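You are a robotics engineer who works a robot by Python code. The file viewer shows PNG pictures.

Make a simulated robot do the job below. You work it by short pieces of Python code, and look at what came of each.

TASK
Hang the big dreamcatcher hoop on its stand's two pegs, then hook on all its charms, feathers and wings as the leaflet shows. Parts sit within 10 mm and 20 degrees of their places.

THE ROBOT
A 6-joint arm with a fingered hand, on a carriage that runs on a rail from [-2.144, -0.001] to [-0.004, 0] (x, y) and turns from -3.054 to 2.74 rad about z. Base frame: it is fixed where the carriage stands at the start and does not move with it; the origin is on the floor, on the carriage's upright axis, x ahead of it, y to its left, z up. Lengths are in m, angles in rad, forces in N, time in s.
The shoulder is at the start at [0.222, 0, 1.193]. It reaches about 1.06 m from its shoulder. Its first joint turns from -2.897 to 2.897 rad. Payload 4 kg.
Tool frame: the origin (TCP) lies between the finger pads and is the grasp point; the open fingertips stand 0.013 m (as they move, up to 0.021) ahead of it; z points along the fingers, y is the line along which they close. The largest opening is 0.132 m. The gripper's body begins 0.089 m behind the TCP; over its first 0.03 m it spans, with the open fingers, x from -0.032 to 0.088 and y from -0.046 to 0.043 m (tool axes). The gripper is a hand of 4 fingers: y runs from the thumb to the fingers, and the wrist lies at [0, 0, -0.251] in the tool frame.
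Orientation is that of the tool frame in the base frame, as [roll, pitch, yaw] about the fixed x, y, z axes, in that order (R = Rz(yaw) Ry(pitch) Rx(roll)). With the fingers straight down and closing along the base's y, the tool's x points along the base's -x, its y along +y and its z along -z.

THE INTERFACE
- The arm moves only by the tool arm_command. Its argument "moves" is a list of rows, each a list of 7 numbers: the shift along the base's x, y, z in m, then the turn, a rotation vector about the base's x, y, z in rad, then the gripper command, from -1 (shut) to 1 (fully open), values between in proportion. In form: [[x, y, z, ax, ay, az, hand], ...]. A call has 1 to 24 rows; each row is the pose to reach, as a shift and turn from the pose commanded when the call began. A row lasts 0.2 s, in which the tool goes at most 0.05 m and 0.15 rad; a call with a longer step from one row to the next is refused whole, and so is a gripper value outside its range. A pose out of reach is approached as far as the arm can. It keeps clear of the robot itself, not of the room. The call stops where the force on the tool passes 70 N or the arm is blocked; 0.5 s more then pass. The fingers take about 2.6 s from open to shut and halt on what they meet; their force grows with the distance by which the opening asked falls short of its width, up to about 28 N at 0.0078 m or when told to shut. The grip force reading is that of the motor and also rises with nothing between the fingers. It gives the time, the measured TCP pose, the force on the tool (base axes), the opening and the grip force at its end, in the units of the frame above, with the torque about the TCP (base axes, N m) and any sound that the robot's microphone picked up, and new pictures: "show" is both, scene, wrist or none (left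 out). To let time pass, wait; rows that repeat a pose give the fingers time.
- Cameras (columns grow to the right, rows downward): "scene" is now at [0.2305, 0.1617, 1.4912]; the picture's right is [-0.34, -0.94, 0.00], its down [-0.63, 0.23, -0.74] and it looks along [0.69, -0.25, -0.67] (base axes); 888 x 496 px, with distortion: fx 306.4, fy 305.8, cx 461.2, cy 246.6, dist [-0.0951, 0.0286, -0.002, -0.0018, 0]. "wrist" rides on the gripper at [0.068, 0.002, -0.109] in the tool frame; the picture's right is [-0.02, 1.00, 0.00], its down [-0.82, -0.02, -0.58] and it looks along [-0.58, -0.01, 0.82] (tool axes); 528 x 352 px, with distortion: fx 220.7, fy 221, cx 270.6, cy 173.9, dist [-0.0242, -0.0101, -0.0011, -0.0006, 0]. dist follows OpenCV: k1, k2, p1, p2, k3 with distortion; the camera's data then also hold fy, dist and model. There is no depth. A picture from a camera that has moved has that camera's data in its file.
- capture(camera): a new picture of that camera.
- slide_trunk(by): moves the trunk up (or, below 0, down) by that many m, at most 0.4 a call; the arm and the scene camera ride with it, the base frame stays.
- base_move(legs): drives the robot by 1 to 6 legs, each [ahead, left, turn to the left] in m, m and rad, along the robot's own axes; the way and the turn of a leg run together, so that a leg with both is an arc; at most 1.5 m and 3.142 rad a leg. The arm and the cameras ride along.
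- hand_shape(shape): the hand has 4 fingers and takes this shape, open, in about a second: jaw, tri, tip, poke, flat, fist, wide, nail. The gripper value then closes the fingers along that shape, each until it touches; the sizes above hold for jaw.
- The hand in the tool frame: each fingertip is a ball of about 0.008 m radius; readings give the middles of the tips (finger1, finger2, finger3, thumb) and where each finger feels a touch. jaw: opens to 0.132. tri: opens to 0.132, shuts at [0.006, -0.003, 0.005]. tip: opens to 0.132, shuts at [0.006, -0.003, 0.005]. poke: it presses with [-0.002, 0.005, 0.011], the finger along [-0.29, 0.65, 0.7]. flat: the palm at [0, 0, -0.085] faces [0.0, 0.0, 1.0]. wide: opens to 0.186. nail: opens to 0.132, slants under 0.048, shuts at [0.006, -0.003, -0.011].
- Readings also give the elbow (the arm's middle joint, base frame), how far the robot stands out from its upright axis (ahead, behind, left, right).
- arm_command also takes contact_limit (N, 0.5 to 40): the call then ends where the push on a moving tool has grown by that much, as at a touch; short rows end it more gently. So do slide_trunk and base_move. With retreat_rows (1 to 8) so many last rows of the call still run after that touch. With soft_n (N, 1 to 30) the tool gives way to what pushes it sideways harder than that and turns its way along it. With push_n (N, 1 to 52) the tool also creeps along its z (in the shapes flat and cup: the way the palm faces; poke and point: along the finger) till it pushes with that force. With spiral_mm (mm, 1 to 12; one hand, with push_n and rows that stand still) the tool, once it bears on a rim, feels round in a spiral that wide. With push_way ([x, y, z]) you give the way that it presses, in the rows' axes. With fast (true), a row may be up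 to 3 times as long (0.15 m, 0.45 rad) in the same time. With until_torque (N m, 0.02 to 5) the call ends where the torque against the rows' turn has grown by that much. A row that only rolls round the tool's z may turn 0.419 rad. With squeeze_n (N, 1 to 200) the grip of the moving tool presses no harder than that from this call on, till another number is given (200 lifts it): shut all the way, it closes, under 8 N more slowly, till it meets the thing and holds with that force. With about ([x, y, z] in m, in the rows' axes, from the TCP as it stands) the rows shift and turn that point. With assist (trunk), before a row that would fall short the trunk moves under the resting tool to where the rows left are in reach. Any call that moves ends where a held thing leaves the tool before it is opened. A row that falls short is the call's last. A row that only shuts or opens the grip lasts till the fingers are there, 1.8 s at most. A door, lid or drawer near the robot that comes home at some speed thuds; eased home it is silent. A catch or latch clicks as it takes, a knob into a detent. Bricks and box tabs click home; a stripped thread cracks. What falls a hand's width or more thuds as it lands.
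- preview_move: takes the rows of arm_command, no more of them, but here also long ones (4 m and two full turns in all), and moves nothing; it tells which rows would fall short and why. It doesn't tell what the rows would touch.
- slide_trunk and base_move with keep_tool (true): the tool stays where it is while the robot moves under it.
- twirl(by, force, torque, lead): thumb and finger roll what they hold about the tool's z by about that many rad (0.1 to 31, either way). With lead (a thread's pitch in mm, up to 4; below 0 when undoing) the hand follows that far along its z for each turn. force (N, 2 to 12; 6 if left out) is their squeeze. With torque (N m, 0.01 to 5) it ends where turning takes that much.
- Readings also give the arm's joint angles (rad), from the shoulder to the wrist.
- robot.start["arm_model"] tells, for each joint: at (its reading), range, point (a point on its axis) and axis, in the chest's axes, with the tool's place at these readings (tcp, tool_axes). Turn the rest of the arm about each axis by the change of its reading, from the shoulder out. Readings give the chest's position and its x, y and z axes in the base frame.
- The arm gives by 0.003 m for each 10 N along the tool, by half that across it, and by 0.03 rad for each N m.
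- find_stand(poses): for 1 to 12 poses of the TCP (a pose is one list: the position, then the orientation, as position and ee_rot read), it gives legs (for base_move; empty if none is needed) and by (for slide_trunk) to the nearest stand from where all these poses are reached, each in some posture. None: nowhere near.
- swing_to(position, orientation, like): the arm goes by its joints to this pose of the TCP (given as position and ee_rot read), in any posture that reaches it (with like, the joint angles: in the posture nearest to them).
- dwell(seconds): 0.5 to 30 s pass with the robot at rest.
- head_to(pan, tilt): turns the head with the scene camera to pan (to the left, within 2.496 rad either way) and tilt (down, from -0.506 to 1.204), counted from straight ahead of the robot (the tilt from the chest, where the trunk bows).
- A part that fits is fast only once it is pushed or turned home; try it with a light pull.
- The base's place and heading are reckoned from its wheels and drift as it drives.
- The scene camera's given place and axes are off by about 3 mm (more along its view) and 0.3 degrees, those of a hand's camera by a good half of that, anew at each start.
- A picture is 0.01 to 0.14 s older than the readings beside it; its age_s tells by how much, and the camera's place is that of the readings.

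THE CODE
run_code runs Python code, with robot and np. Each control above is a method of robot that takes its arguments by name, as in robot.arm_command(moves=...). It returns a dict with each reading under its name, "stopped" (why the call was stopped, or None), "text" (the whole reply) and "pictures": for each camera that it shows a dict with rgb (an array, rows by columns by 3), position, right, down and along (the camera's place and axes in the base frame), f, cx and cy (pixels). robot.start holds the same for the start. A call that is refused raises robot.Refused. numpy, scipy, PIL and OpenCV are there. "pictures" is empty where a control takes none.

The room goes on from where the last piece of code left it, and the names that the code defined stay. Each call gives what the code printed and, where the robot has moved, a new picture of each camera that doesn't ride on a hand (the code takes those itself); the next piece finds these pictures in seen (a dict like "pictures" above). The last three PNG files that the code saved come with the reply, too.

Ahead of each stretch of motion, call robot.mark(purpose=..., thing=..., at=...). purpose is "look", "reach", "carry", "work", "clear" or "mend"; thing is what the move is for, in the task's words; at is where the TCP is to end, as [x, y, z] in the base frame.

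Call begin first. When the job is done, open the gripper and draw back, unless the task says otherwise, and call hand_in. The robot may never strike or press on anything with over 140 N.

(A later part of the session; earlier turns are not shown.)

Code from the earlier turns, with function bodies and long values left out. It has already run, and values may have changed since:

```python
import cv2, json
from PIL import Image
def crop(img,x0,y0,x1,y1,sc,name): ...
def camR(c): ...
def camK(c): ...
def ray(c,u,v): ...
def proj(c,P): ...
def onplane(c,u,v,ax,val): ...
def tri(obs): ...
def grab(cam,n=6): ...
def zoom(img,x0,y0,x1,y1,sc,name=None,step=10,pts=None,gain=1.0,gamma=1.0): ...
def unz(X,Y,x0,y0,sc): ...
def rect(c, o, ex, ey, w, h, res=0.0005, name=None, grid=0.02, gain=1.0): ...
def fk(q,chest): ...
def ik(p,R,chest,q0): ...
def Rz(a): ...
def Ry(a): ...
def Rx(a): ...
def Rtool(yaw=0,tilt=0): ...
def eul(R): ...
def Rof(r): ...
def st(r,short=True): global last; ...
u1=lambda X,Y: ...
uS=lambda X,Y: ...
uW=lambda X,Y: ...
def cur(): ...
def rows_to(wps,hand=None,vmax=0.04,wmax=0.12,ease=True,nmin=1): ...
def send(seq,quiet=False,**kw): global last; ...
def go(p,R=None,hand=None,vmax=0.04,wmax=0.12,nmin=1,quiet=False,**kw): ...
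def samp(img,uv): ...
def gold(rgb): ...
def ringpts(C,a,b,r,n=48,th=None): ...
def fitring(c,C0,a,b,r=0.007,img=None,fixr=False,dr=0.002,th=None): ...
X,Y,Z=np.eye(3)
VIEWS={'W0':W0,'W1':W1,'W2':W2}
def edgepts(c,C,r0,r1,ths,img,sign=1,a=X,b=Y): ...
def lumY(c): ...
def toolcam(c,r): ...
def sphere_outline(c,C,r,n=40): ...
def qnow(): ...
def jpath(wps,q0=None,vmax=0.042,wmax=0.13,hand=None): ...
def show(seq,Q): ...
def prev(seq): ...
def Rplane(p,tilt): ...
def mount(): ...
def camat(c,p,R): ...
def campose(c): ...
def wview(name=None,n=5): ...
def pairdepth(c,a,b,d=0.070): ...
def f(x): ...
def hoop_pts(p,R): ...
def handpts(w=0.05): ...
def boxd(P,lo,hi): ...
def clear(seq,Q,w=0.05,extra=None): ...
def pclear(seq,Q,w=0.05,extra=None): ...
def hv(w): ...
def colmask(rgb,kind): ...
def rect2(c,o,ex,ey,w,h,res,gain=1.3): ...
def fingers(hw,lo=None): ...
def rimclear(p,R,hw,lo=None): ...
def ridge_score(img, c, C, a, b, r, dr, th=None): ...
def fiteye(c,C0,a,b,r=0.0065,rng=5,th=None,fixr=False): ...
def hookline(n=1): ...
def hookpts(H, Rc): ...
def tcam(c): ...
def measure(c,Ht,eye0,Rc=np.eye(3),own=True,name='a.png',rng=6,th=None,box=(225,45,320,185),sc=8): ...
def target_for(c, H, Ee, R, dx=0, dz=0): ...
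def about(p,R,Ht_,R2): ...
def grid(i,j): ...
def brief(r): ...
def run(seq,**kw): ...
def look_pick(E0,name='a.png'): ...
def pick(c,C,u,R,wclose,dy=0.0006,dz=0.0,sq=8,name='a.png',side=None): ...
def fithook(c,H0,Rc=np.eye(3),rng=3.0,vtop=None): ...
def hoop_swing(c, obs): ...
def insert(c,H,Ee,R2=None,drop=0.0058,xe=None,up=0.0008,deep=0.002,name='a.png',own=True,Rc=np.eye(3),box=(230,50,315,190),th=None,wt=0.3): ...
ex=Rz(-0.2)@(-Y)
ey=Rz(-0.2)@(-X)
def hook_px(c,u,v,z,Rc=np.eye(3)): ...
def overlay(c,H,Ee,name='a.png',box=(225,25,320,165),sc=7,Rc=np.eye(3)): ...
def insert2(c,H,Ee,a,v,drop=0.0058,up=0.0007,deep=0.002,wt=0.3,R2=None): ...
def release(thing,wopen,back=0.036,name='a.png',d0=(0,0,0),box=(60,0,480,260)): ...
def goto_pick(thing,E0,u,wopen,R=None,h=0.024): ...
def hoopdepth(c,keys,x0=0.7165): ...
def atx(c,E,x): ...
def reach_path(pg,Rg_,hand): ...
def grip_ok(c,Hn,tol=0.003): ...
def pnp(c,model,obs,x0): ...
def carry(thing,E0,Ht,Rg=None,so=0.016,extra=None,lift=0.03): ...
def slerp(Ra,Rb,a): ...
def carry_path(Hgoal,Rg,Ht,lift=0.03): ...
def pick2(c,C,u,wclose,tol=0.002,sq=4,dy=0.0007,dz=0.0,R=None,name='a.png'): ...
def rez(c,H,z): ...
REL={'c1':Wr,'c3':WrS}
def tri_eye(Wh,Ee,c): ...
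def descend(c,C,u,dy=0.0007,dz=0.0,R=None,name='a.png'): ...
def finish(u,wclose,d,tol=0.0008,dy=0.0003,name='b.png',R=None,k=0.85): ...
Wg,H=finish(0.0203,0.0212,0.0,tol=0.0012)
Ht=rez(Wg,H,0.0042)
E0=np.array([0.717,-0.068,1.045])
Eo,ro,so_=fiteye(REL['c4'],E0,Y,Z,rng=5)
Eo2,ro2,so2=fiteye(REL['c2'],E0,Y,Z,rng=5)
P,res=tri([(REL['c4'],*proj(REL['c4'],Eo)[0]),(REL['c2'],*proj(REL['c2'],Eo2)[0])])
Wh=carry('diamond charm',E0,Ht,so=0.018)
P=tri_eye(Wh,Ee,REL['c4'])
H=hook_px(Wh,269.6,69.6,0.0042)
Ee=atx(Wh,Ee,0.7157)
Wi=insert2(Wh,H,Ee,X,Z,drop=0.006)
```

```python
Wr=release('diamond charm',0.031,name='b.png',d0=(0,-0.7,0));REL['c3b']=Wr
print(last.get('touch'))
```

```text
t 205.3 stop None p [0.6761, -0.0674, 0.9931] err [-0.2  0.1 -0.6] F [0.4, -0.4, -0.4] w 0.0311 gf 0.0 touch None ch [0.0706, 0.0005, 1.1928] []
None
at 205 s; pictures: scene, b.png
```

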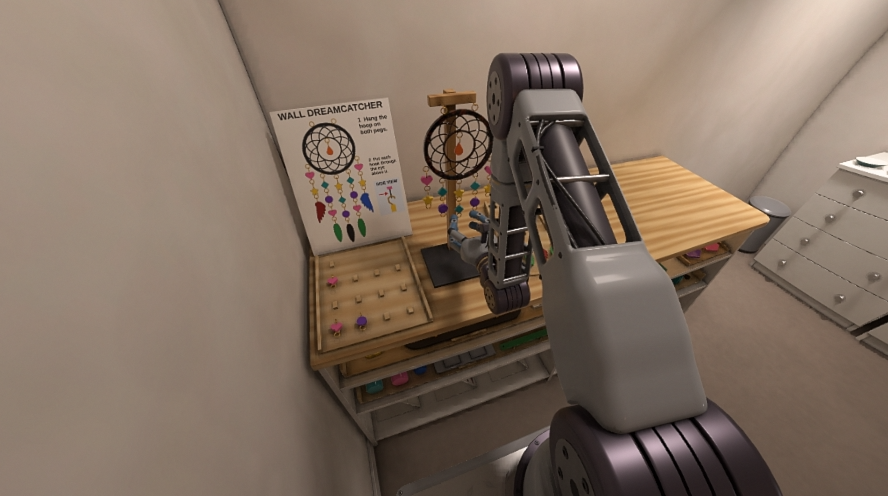

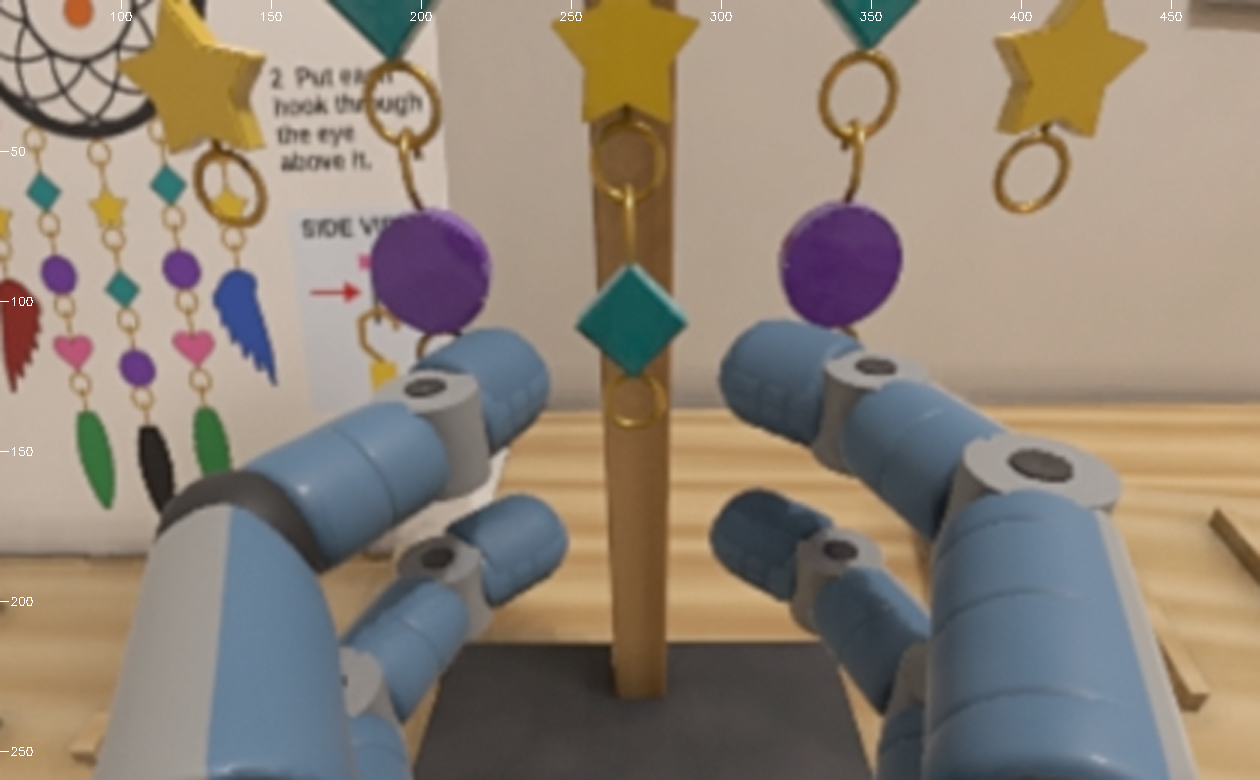

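```python
c=VIEWS['Wd'];print(c['p'],c['position'],list(VIEWS.keys()))
print(ex,ey)
D0=np.array([0.626,-0.414,0.822])
o=D0-0.22*ex-0.07*ey
im=rect2(c,o,ex,ey,0.30,0.14,0.0002);Image.fromarray(im).save('a.png')
Image.fromarray(cv2.resize(c['rgb'],None,fx=2.5,fy=2.5,interpolation=cv2.INTER_CUBIC)).save('b.png')
im=rect2(VIEWS['W2'],o,ex,ey,0.30,0.14,0.0002);Image.fromarray(im).save('c.png')
```

```text
[ 0.6094 -0.4089  0.8522] [ 0.6758 -0.424   0.9613] ['W0', 'W1', 'W2', 'W3', 'W4', 'W5', 'W6', 'W7', 'W8', 'W9', 'W10', 'W11', 'W12', 'W13', 'W14', 'W15', 'W16', 'W17', 'W18', 'W19', 'W20', 'W21', 'W22', 'Wd']
[-0.1987 -0.9801  0.    ] [-0.9801  0.1987  0.    ]
at 205 s; pictures: a.png, b.png, c.png
```

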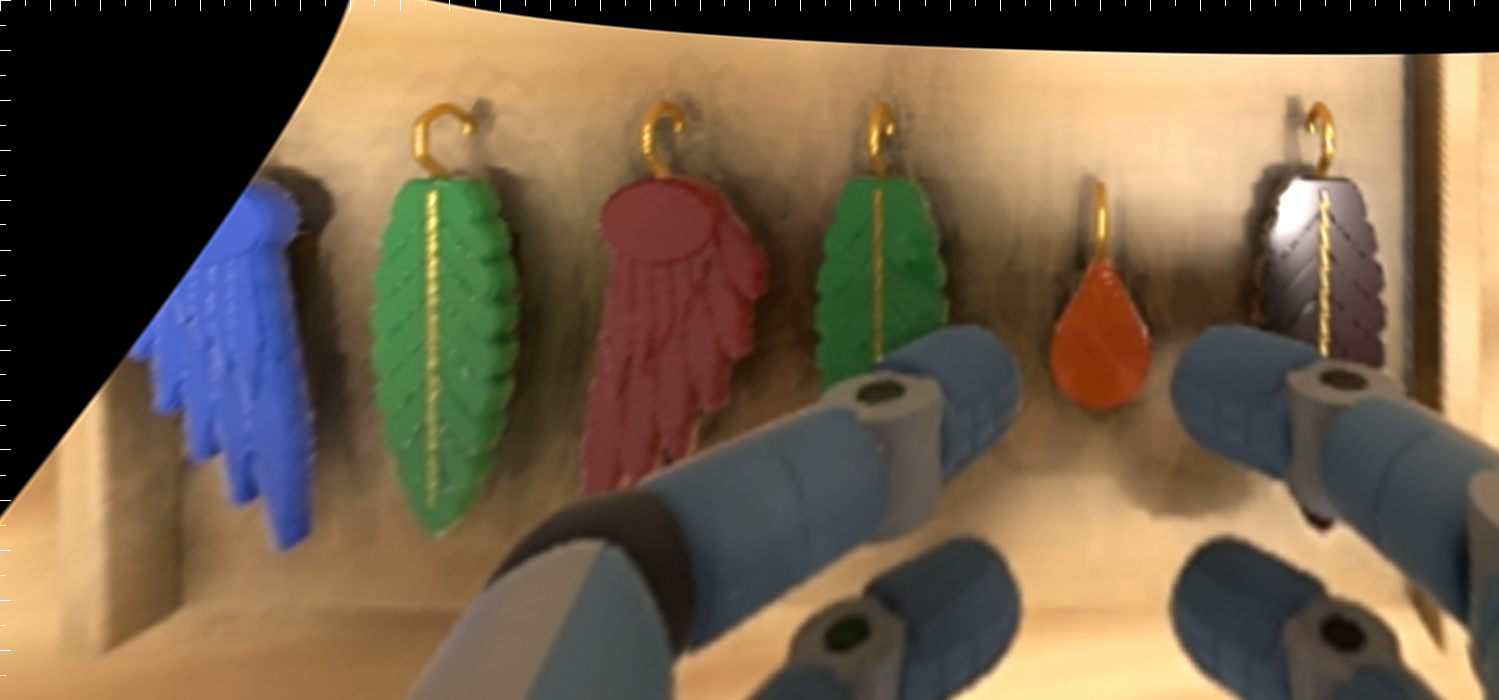

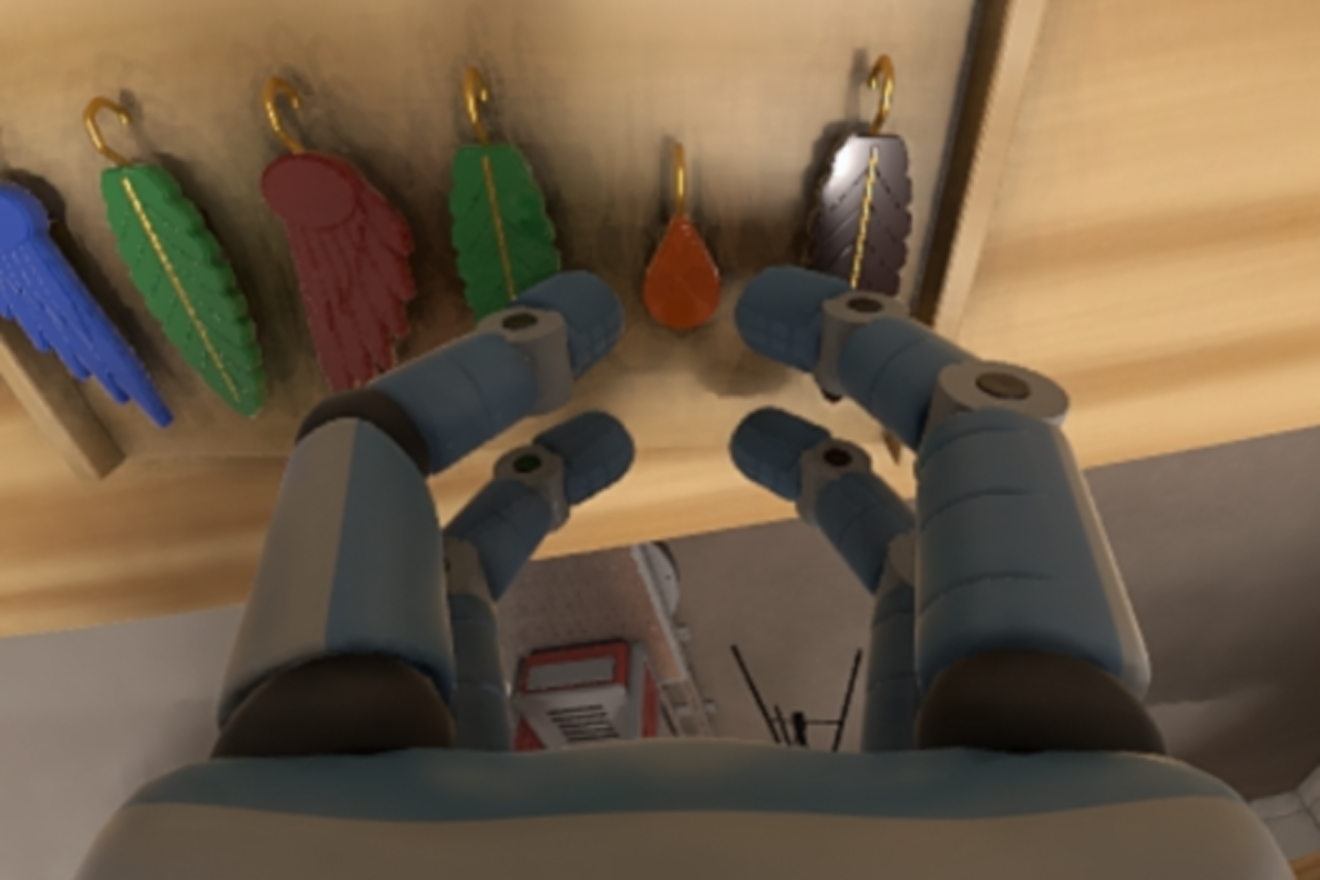

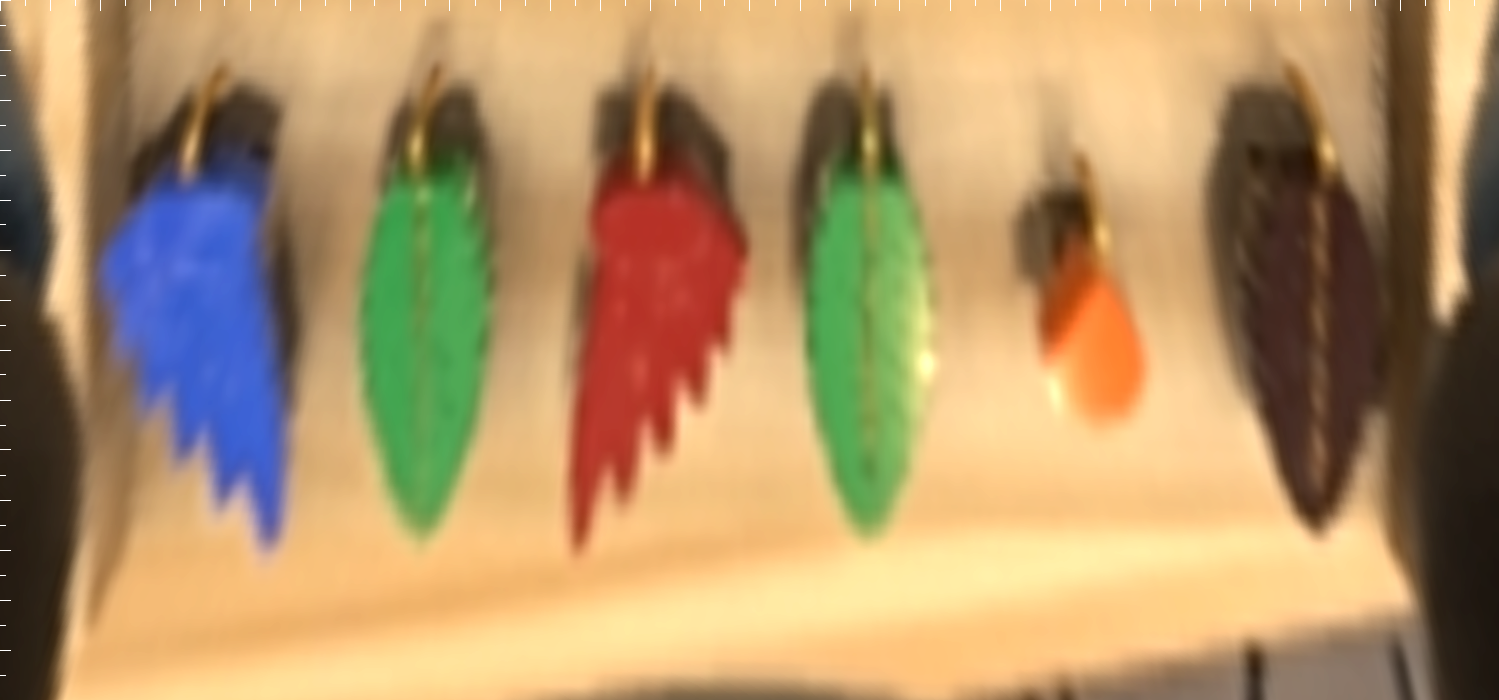

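```python
for k,v in VIEWS.items():
    r=v.get('read')
    if r: print(k,r.get('t'),r.get('shape'),r.get('width'),r.get('position'),r.get('ee_rot'))
    else: print(k,'no read',v['position'])
print(robot.start.keys());print(robot.start.get('shape'),robot.start.get('fingertips'),robot.start.get('width'))
print(robot.start['arm_model'])
Image.fromarray(cv2.resize(robot.start['pictures']['wrist']['rgb'],None,fx=2,fy=2,interpolation=cv2.INTER_CUBIC)).save('a.png')
c=grab('scene',8);zoom(c['rgb'],425,175,505,275,10,'b.png',10)
c=grab('wrist',4);Image.fromarray(cv2.resize(c['rgb'],None,fx=2.5,fy=2.5,interpolation=cv2.INTER_CUBIC)).save('c.png')
```

```text
W0 no read [ 0.2127 -0.4592  1.3446]
W1 no read [ 0.8945 -0.3974  1.0524]
W2 no read [ 0.9015 -0.4015  0.9838]
W3 no read [ 0.9027 -0.4015  0.929 ]
W4 no read [ 0.9037 -0.404   0.9313]
W5 no read [ 0.8893 -0.402   1.0299]
W6 17.7 wide 0.1645 [0.6507, -0.105, 1.226] [-2.154, -1.568, -0.987]
W7 19.0 wide 0.1645 [0.6656, -0.0656, 1.2248] [-2.048, -1.567, -1.094]
W8 20.2 wide 0.1646 [0.7028, -0.0671, 1.1984] [-2.068, -1.568, -1.073]
W9 21.8 wide 0.1646 [0.7206, -0.0668, 1.1932] [-1.935, -1.566, -1.203]
W10 23.2 wide 0.1649 [0.7199, -0.0682, 1.1911] [-1.921, -1.57, -1.222]
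W11 24.5 wide 0.1854 [0.7201, -0.0682, 1.1911] [-2.054, -1.568, -1.087]
W12 26.0 wide 0.1855 [0.6551, -0.0679, 1.1696] [-2.305, -1.566, -0.838]
W13 26.9 tip 0.1318 [0.6553, -0.0674, 1.1706] [-2.084, -1.567, -1.056]
W14 30.4 tip 0.0461 [0.7433, 0.1197, 0.885] [3.14, 0.001, -0.002]
W15 31.5 tip 0.0378 [0.7382, 0.118, 0.8479] [3.14, 0.001, -0.002]
W16 32.3 tip 0.0379 [0.7374, 0.1178, 0.8258] [3.138, 0.0, -0.002]
W17 33.4 tip 0.0254 [0.738, 0.1166, 0.8253] [3.14, 0.0, -0.002]
W18 37.3 tip 0.0252 [0.6844, 0.0268, 1.1123] [-1.581, -1.188, -1.558]
W19 38.6 tip 0.0224 [0.701, 0.03, 1.1124] [-1.574, -1.189, -1.565]
W20 40.1 tip 0.0237 [0.7085, 0.0299, 1.1077] [-1.574, -1.189, -1.565]
W21 41.8 tip 0.035 [0.7114, 0.0256, 1.1059] [-1.556, -1.292, -1.586]
W22 43.3 tip 0.035 [0.6714, 0.0259, 1.0986] [-1.56, -1.292, -1.58]
Wd 70.7 tip 0.0241 [0.6097, -0.4081, 0.8527] [-3.141, -0.004, -0.2]
dict_keys(['stopped', 'text', 't', 'position', 'ee_rot', 'contact_force', 'moment', 'width', 'gripper_force', 'shape', 'fingertips', 'joint angles', 'elbow', 'trunk travel left (down, up)', 'robot x, y, heading', 'stands out', 'chest position', 'chest axes', 'head pan, tilt', 'pictures', 'arm_model'])
jaw [[0.0179, 0.0738, 0.0045], [-0.0176, 0.0735, 0.0049], [-0.0177, -0.0736, 0.0052], [0.0183, -0.0737, 0.0057]] 0.1321
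{'at': [1.44164, 0.15917, 0.0, 1.83923, -0.00314, 1.14319, -3.00807], 'range': [[-2.86234, 2.86234], [-1.46608, 2.05949], [0.0, 0.0], [0.03491, 2.56563], [-2.86234, 2.86234], [-2.00713, 2.00713], [-3.00197, 3.00197]], 'point': [[0.0, 0.0, -0.1625], [0.0, 0.0, 0.0], [0.0026, -0.02, 0.1256], [0.0138, -0.1059, 0.4123], [0.03, -0.2309, 0.3988], [0.06, -0.4616, 0.2928], [0.0598, -0.4616, 0.2228]], 'axis': [[0.0, 0.0, -1.0], [0.9917, 0.1288, 0.0], [0.0, 0.0, 0.0], [0.9917, 0.1288, 0.0], [0.1172, -0.9024, -0.4147], [0.9915, 0.1302, -0.0029], [-0.0029, -0.0003, -1.0]], 'slides': [False, False, False, False, False, False, False], 'tcp': [0.0592, -0.4617, 0.0415], 'tool_axes': [[-1.0, 0.003, 0.0029], [0.003, 1.0, -0.0003], [-0.0029, -0.0003, -1.0]]}
at 205 s; pictures: a.png, b.png, c.png
```

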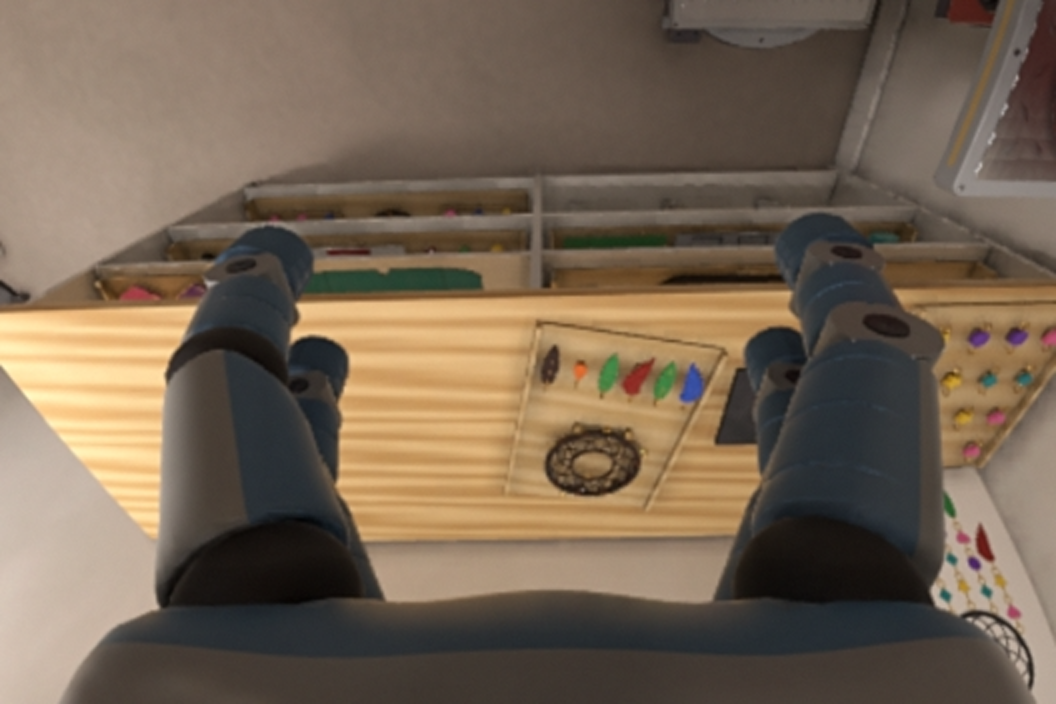

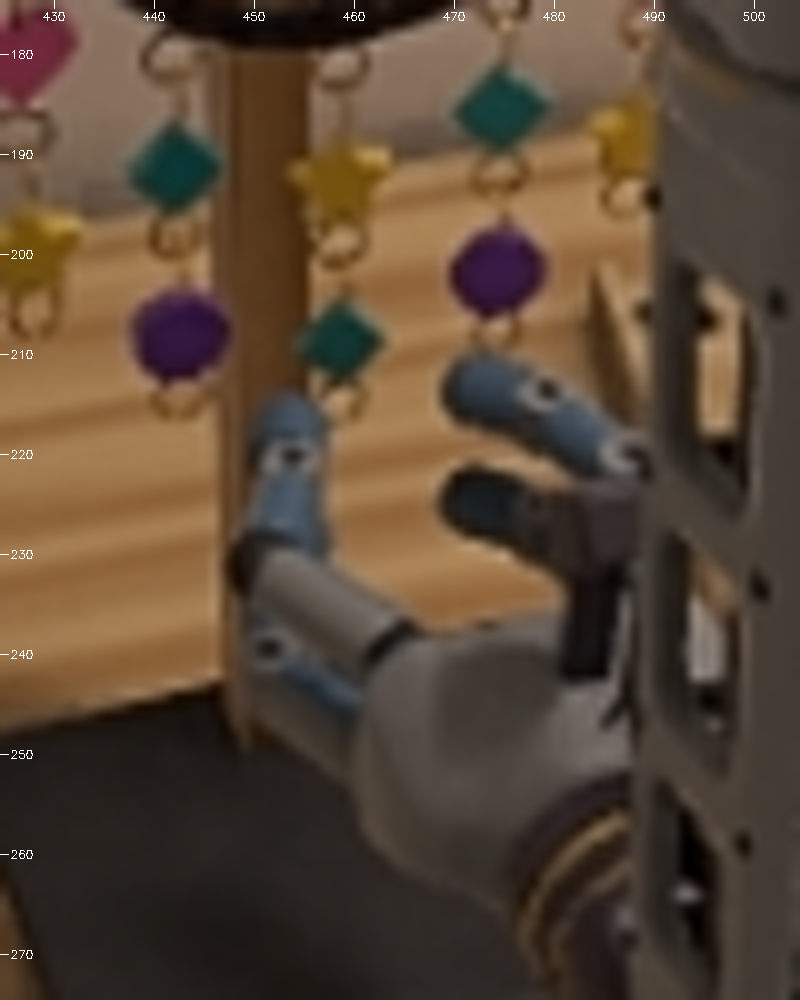

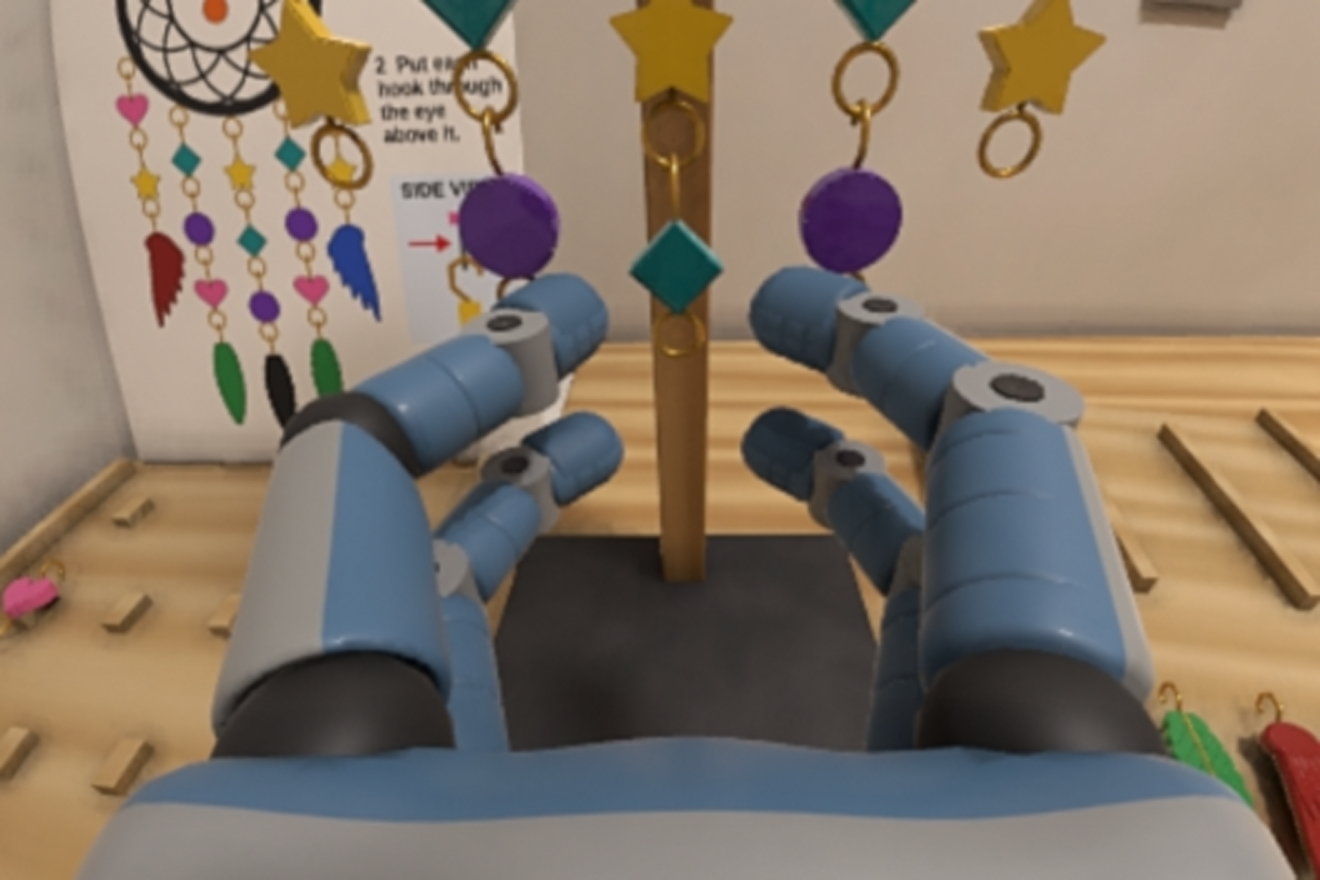

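```python
a=robot.start['pictures']['wrist']['rgb'];b=VIEWS['W13']['rgb']
Image.fromarray(np.vstack([zoom(a,60,90,480,280,3,None,50,gamma=0.7),zoom(b,60,90,480,280,3,None,50,gamma=0.7)])).save('a.png')
print(VIEWS['W13']['read']['fingertips'])
print(robot.start['text'])
```

```text
[[0.0176, 0.075, 0.0053], [-0.0177, 0.0753, 0.0054], [-0.018, -0.0752, 0.005], [0.0192, -0.0751, 0.0055]]
t: 0.0
position: [0.2816, -0.4613, 1.234]
ee_rot: [-3.141, -0.005, 3.138]
contact_force: [0.0, 0.0, 1.4]
moment: [-0.03, 0.01, 0.03]
width: 0.1321
gripper_force: 0.0
shape: jaw
fingertips: [[0.0179, 0.0738, 0.0045], [-0.0176, 0.0735, 0.0049], [-0.0177, -0.0736, 0.0052], [0.0183, -0.0737, 0.0057]]
joint angles: [1.442, 0.159, 0.0, 1.84, -0.003, 1.143, -3.007]
elbow: [0.2371, -0.1076, 1.6053]
trunk travel left (down, up): [-0.508, 0.12]
robot x, y, heading: [-0.0011, -0.0012, -0.003]
stands out: [0.329, 2.373, 0.246, 0.545]
chest position: [0.2217, -0.0005, 1.1937]
chest axes: [[1.0, 0.0, 0.0], [0.0, 1.0, 0.0], [0.0, 0.0, 1.0]]
head pan, tilt: [-0.347, 0.74]
at 205 s; pictures: a.png
```

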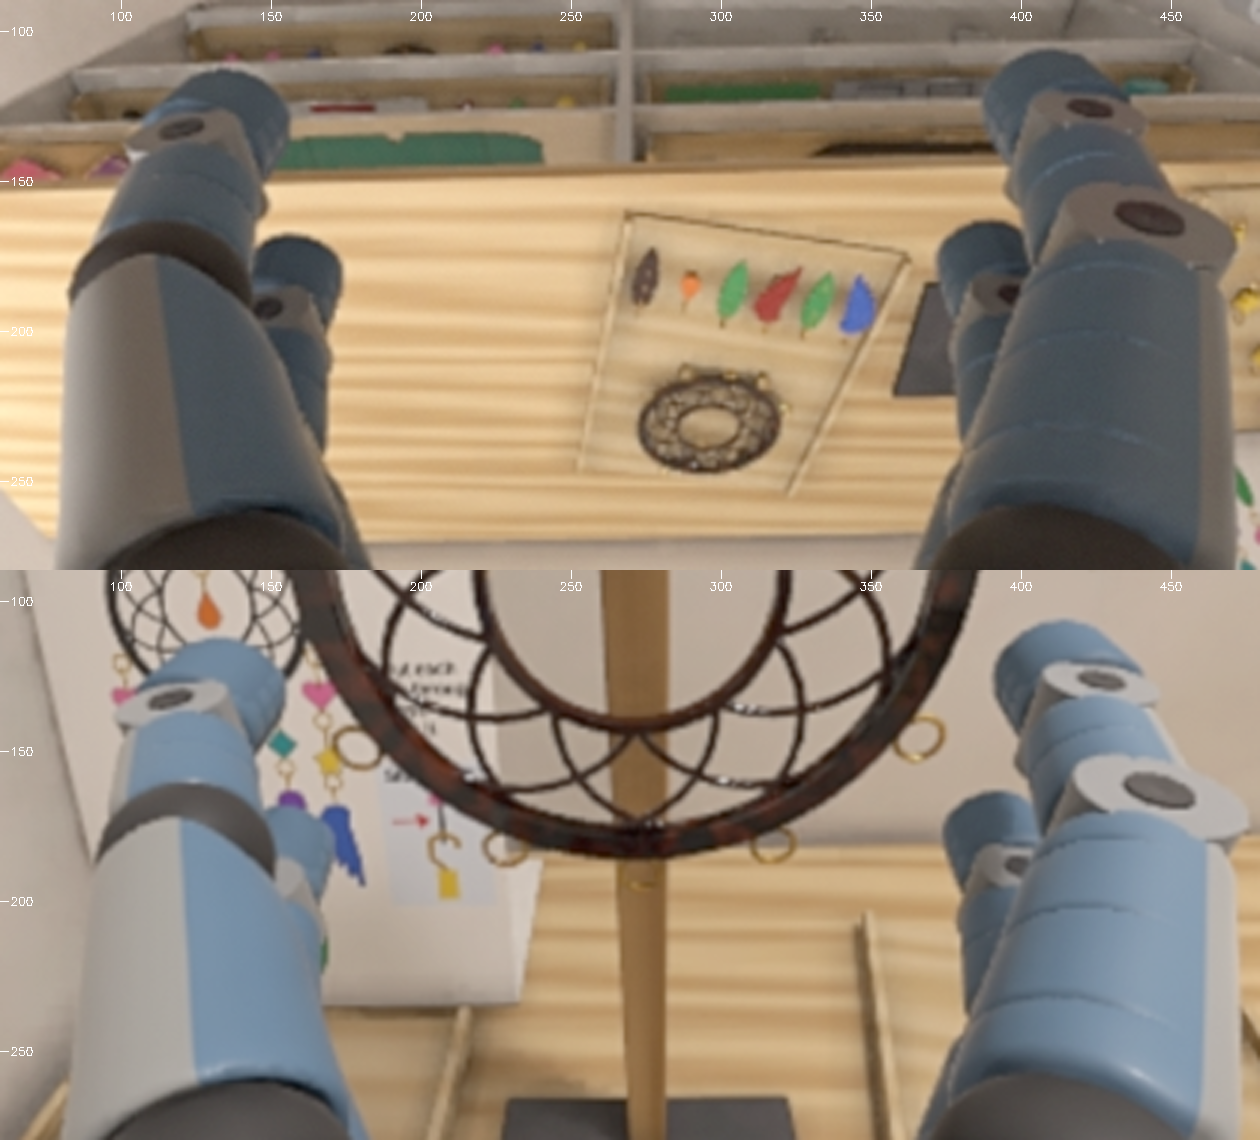

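```python
goto_pick('heart charm',grid(0,3),0.0257,0.035)
Wp,Cp=look_pick(grid(0,3))
```

```text
16 every row is in reach fi {'dream': 20, 'wall': 22, 'table': 8}
t 208.9 stop None p [0.5738, 0.3103, 0.8506] err [1.2 0.7 2.1] F [-0.2, 0.2, -0.5] w 0.0343 gf 0.0 touch None ch [0.0705, 0.0004, 1.1928] []
eye [0.5635 0.3086 0.8195] 0.0066 0.65 shift [-1.7 -1.   0. ] pose-cmd [ 1.  -0.1  1.4]
at 209 s; pictures: scene, a.png
```

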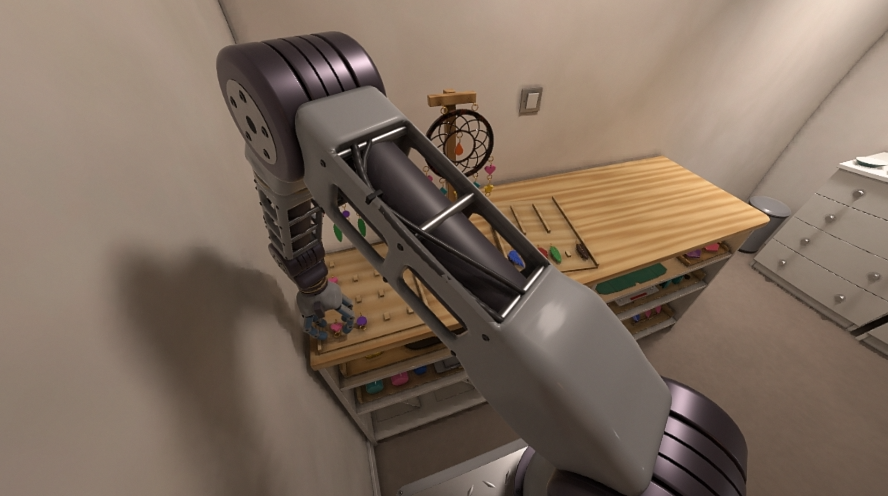

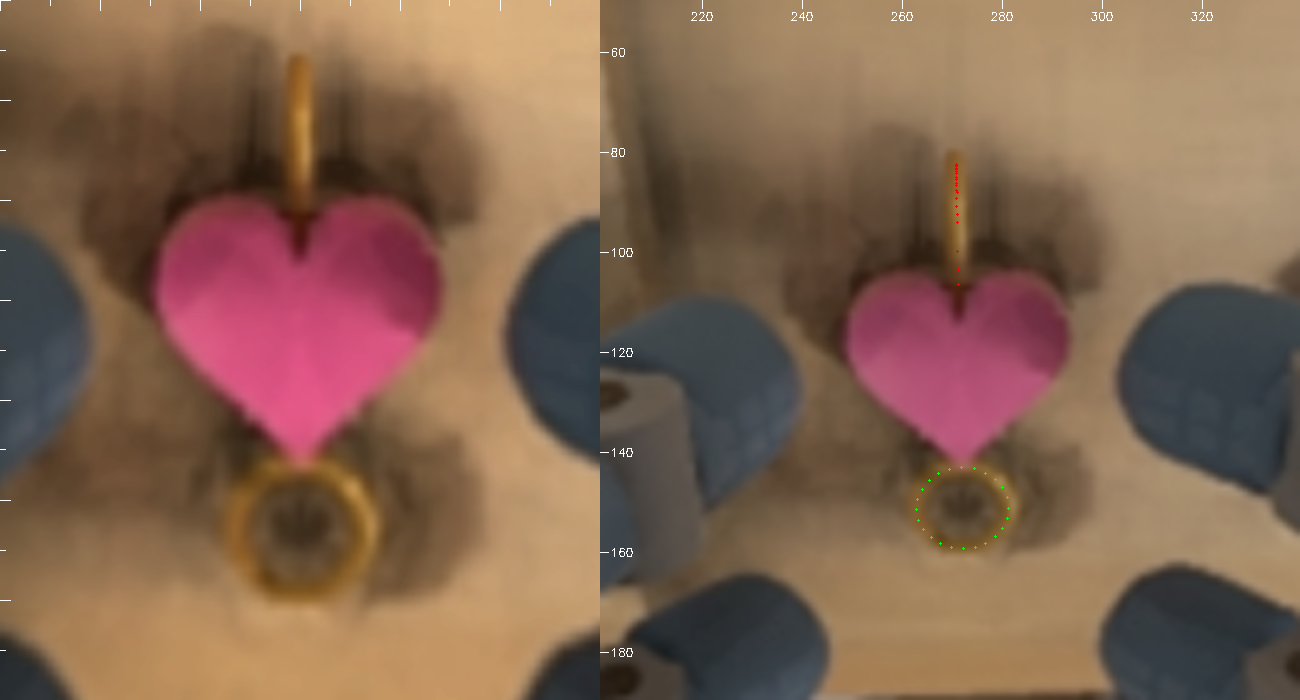

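```python
Wg,H=pick2(Wp,Cp+[0,0.0004,0],0.026,0.0243,tol=0.0014,dy=0.0003,name='b.png')
print(last.get('touch'))
```

```text
t 210.2 stop None p [0.5714, 0.3091, 0.8235] err [ 0.5 -0.2 -0.6] F [0.1, 0.2, -0.5] w 0.0343 gf 0.2 touch None ch [0.0706, 0.0005, 1.1928] []
eye in tool [-0.0075  0.      0.0052] 0.0066 0.7 off mm [ 0.2 -0.3  0. ]
t 211.7 stop None p [0.5714, 0.3092, 0.8237] err [ 0.5 -0.1 -0.4] F [-0.9, -0.8, -0.9] w 0.0243 gf 1.0 touch [[0.0192, 0.015, 0.0048], None, None, [0.0191, -0.0142, 0.0059]] ch [0.0705, 0.0005, 1.1928] []
[[0.0182, 0.0208, 0.0049], [-0.0185, 0.017, 0.0045], [-0.0182, -0.0168, 0.0039], [0.0183, -0.0203, 0.0049]]
  top px [271.5  85.7]
hook [0.0382 0.0016 0.0052] dH mm [0.7 1.6 0. ] scores 0.85 0.34
own eye [-0.0075  0.0007  0.0052] 0.0066 0.73 len 0.0457
[[0.0192, 0.015, 0.0048], None, None, [0.0191, -0.0142, 0.0059]]
at 212 s; pictures: scene, b.png
```

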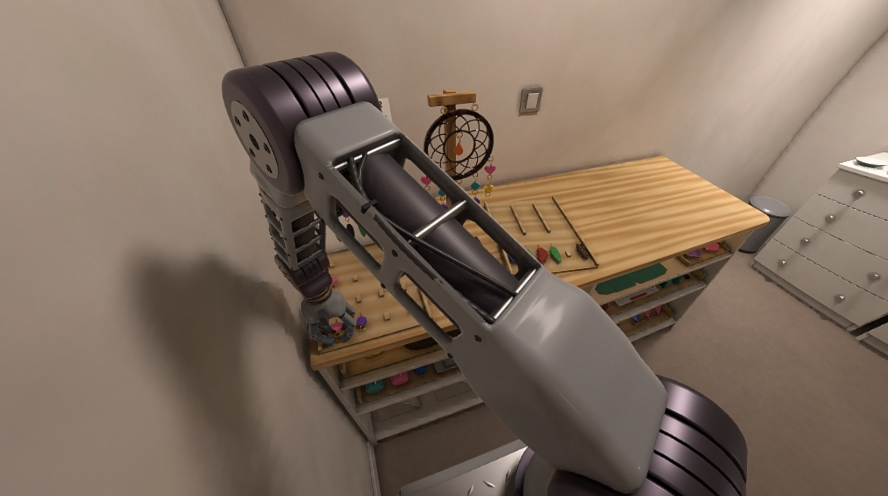

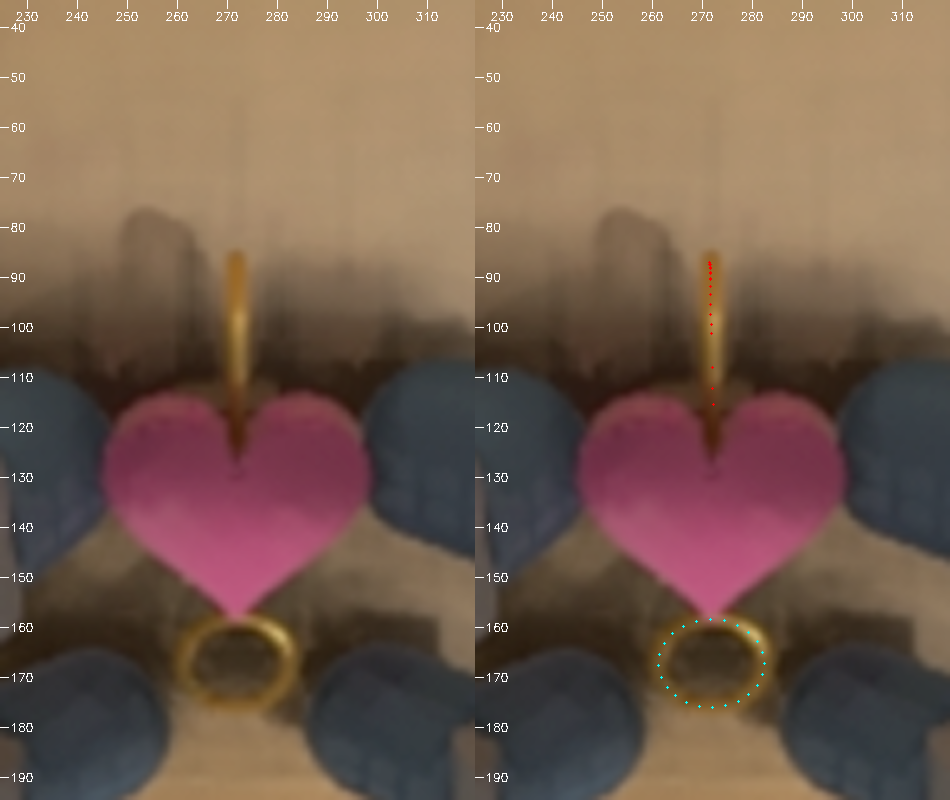

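```python
assert last['touch'][0] and last['touch'][3]
Ht=rez(Wg,H,0.0044);E0=np.array([0.718,-0.024,1.0045])
Eo,ro,so_=fiteye(REL['c2'],E0,Y,Z,rng=5);print(Eo,ro,so_)
Wh=carry('heart charm',E0,Ht,so=0.018)
H,Ee=measure(Wh,Ht,E0,box=(228,45,318,185),sc=7)
P=tri_eye(Wh,Ee,REL['c4']);P=tri_eye(Wh,Ee,REL['c2'])
```

```text
[ 0.718  -0.0244  1.005 ] 0.0064632982160863625 0.3209288716316223
19 every row is in reach fi dream [244, 237, 223, 213, 199, 186, 172, 158, 142, 121, 98, 77, 60, 47, 31, 11, -1]
t 216.2 stop None p [0.6958, -0.0236, 0.9673] err [ 0.2 -1.2  1.3] F [-0.1, 0.5, 0.0] w 0.0241 gf 0.8 touch [[0.0186, 0.0148, 0.0061], None, None, [0.02, -0.0142, 0.0055]] ch [0.0705, 0.0005, 1.1929] []
[[0.0176, 0.0207, 0.0059], [-0.0185, 0.018, 0.0055], [-0.0177, -0.0179, 0.005], [0.0168, -0.0216, 0.0051]]
pose-cmd [ 0.5 -2.1  1.2] [ 0.2 -1.2  1.3]
  top px [271.8  85.1]
hook [0.0387 0.0018 0.0044] dH mm [0.3 0.2 0. ] scores 0.55 0.28
own eye [-0.0057  0.      0.0044] 0.0065 0.56 len 0.0444
target eye [ 0.718  -0.0239  1.004 ] 0.0064 0.43 shift mm [ 0.   0.1 -0.5]
eye-hook mm [17.8  1.7 -2. ]
tri [ 0.7228 -0.0232  1.0049] [array([-1.27, -3.55]), array([1.4 , 2.51])] 0.21
tri [ 0.7222 -0.0241  1.003 ] [array([ 0.38, -0.  ]), array([-0.29,  0.  ])] 0.32
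at 216 s; pictures: scene, a.png
```

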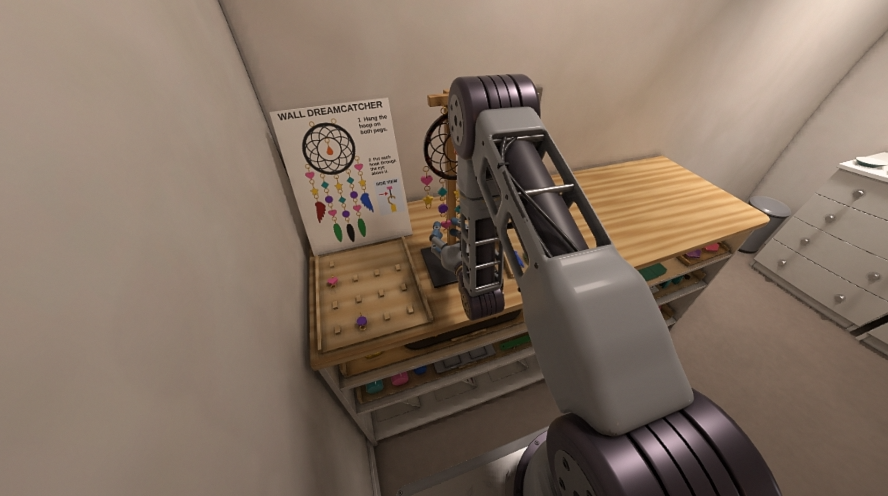

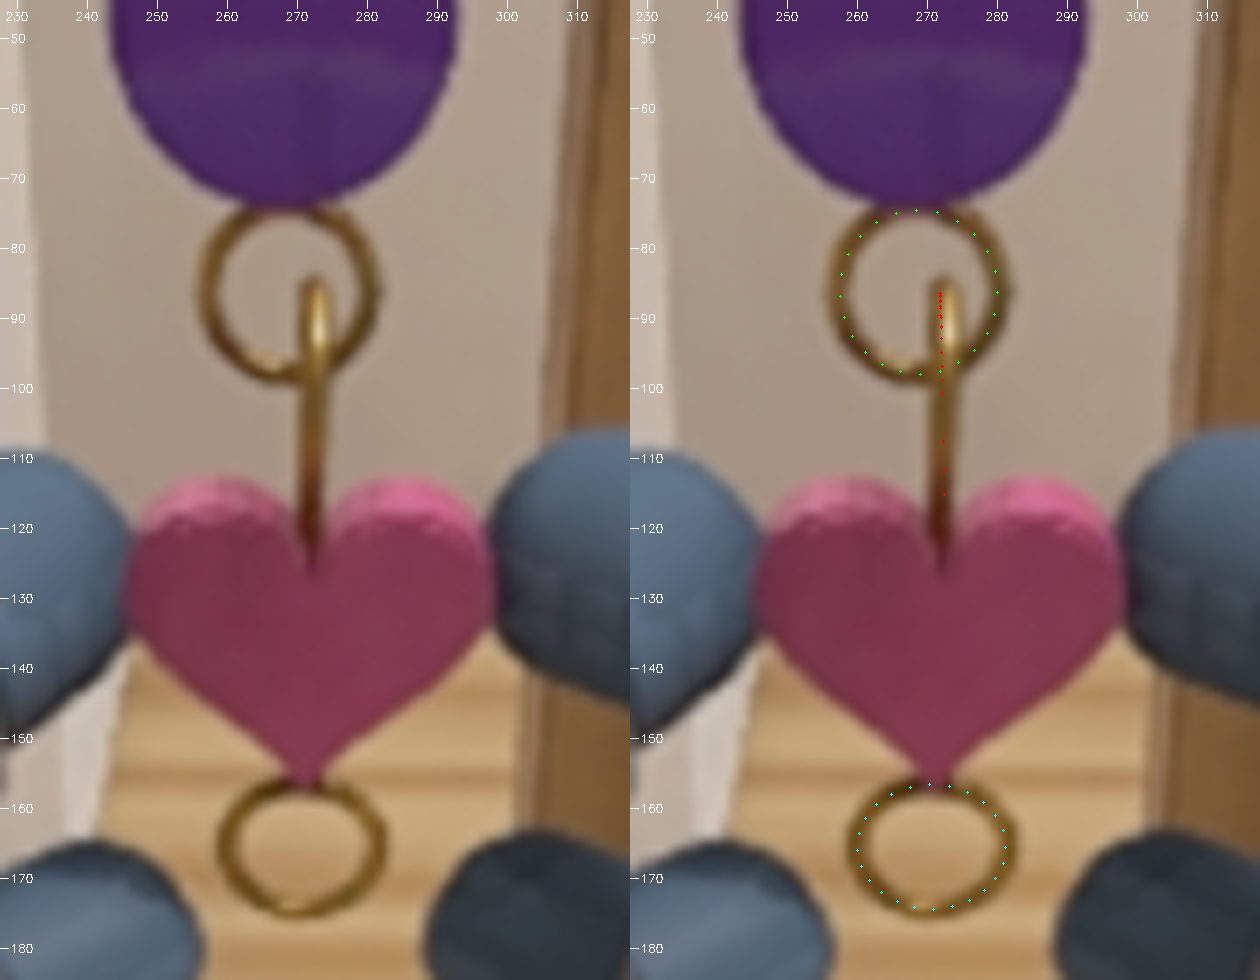

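```python
from scipy import ndimage as ndi
def blob(c,P,kind,rad=0.017):
    im=c['rgb'].astype(np.float32);R_,G_,B_=im[...,0],im[...,1],im[...,2];S=R_+G_+B_+1
    f={'purple':(B_-G_)/S,'pink':(R_-G_)/S+(B_-G_)/S*1.0,'teal':(G_-R_)/S,'green':(G_-R_)/S}[kind]
    q=proj(c,P)[0];rp=np.linalg.norm(proj(c,P+rad*Y)[0]-q)*1.3
    yy,xx=np.mgrid[:im.shape[0],:im.shape[1]];m=(xx-q[0])**2+(yy-q[1])**2<rp**2
    v0=np.median(f[(xx-q[0])**2+(yy-q[1])**2<(rp*0.25)**2]);vb=np.percentile(f[m],25)
    b=(f>(v0+vb)/2*0.9)&m;L,n=ndi.label(b);b=ndi.binary_fill_holes(L==L[int(q[1]),int(q[0])])
    ys,xs=np.nonzero(b);P3=np.array([onplane(c,x,y,0,P[0]) for x,y in zip(xs[::1],ys[::1])])
    lo,hi=P3.min(0),P3.max(0);return (lo+hi)/2,hi-lo
Pd=np.array([0.718,-0.024,1.025]);obs=[]
for k,c in [('now',Wh),('c2',REL['c2']),('c3b',REL['c3b']),('c4',REL['c4'])]:
    C,sz=blob(c,Pd,'purple');print(k,C,sz,c['position']);obs.append((c,*proj(c,C)[0]))
print(tri([obs[0],obs[2]]),tri([obs[0],obs[3]]),tri([obs[1],obs[2]]))
print(tri_eye(Wh,Ee+[0,0,0.0],REL['c4']))
for k in ['c2','c3b','c4']:
    print(k,fiteye(REL[k],np.array([0.718,-0.024,1.056]),Y,Z,rng=4))
```

```text
now [ 0.718  -0.0239  1.0238] [0.     0.0253 0.0263] [ 0.5866 -0.0253  1.0354]
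c2 [ 0.718  -0.0246  1.0242] [0.     0.0244 0.0262] [ 0.5693 -0.0267  1.0777]
c3b [ 0.718  -0.0229  1.0235] [0.     0.0268 0.0258] [ 0.5674 -0.0689  1.0619]
c4 [ 0.718  -0.0231  1.0238] [0.     0.0289 0.0262] [ 0.5667 -0.1113  1.0761]
(array([ 0.7149, -0.0239,  1.0242]), [array([-0.14, -0.27]), array([0.14, 0.19])]) (array([ 0.7168, -0.0239,  1.0241]), [array([-0.16, -0.38]), array([0.18, 0.25])]) (array([ 0.7136, -0.0244,  1.0252]), [array([-0.25,  0.82]), array([ 0.2 , -0.87])])
tri [ 0.7228 -0.0232  1.0049] [array([-1.27, -3.55]), array([1.4 , 2.51])] 0.21
[ 0.7228 -0.0232  1.0049]
c2 (array([ 0.718 , -0.0246,  1.0564]), np.float64(0.006504278276145233), np.float64(0.7475742101669312))
c3b (array([ 0.718 , -0.0236,  1.0558]), np.float64(0.006551171023371651), np.float64(0.7952508330345154))
c4 (array([ 0.718 , -0.0231,  1.0562]), np.float64(0.006560199070842397), np.float64(0.7389913201332092))
at 216 s; pictures: none, as the robot has not moved
```

```python
H=hook_px(Wh,272.6,84.4,0.0048);print(H)
Ee=atx(Wh,Ee,0.718)+[0,0,0.0002]
Wi=insert2(Wh,H,Ee,X,Z,drop=0.006)
_=measure(Wi,H,Ee,box=(228,35,318,175),sc=7,rng=4)
```

```text
[0.0386 0.0022 0.0048]
t 218.2 stop None p [0.7127, -0.0213, 0.9597] err [-1.  -0.1  0.2] F [0.5, 1.2, 0.4] w 0.0256 gf 2.6 touch [[0.0189, 0.0144, 0.0057], None, None, [0.0199, -0.0139, 0.0047]] ch [0.0705, 0.0005, 1.1929] []
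  top px [272.2  85.3]
hook [0.0385 0.002  0.0048] dH mm [-0.  -0.2  0. ] scores 0.47 0.24
own eye [-0.0061 -0.0004  0.0048] 0.0066 0.61 len 0.0447
target eye [ 0.718  -0.0238  1.0038] 0.0065 0.66 shift mm [ 0.   0.1 -0.4]
eye-hook mm [ 0.6 -0.5  5.3]
at 218 s; pictures: scene, a.png
```

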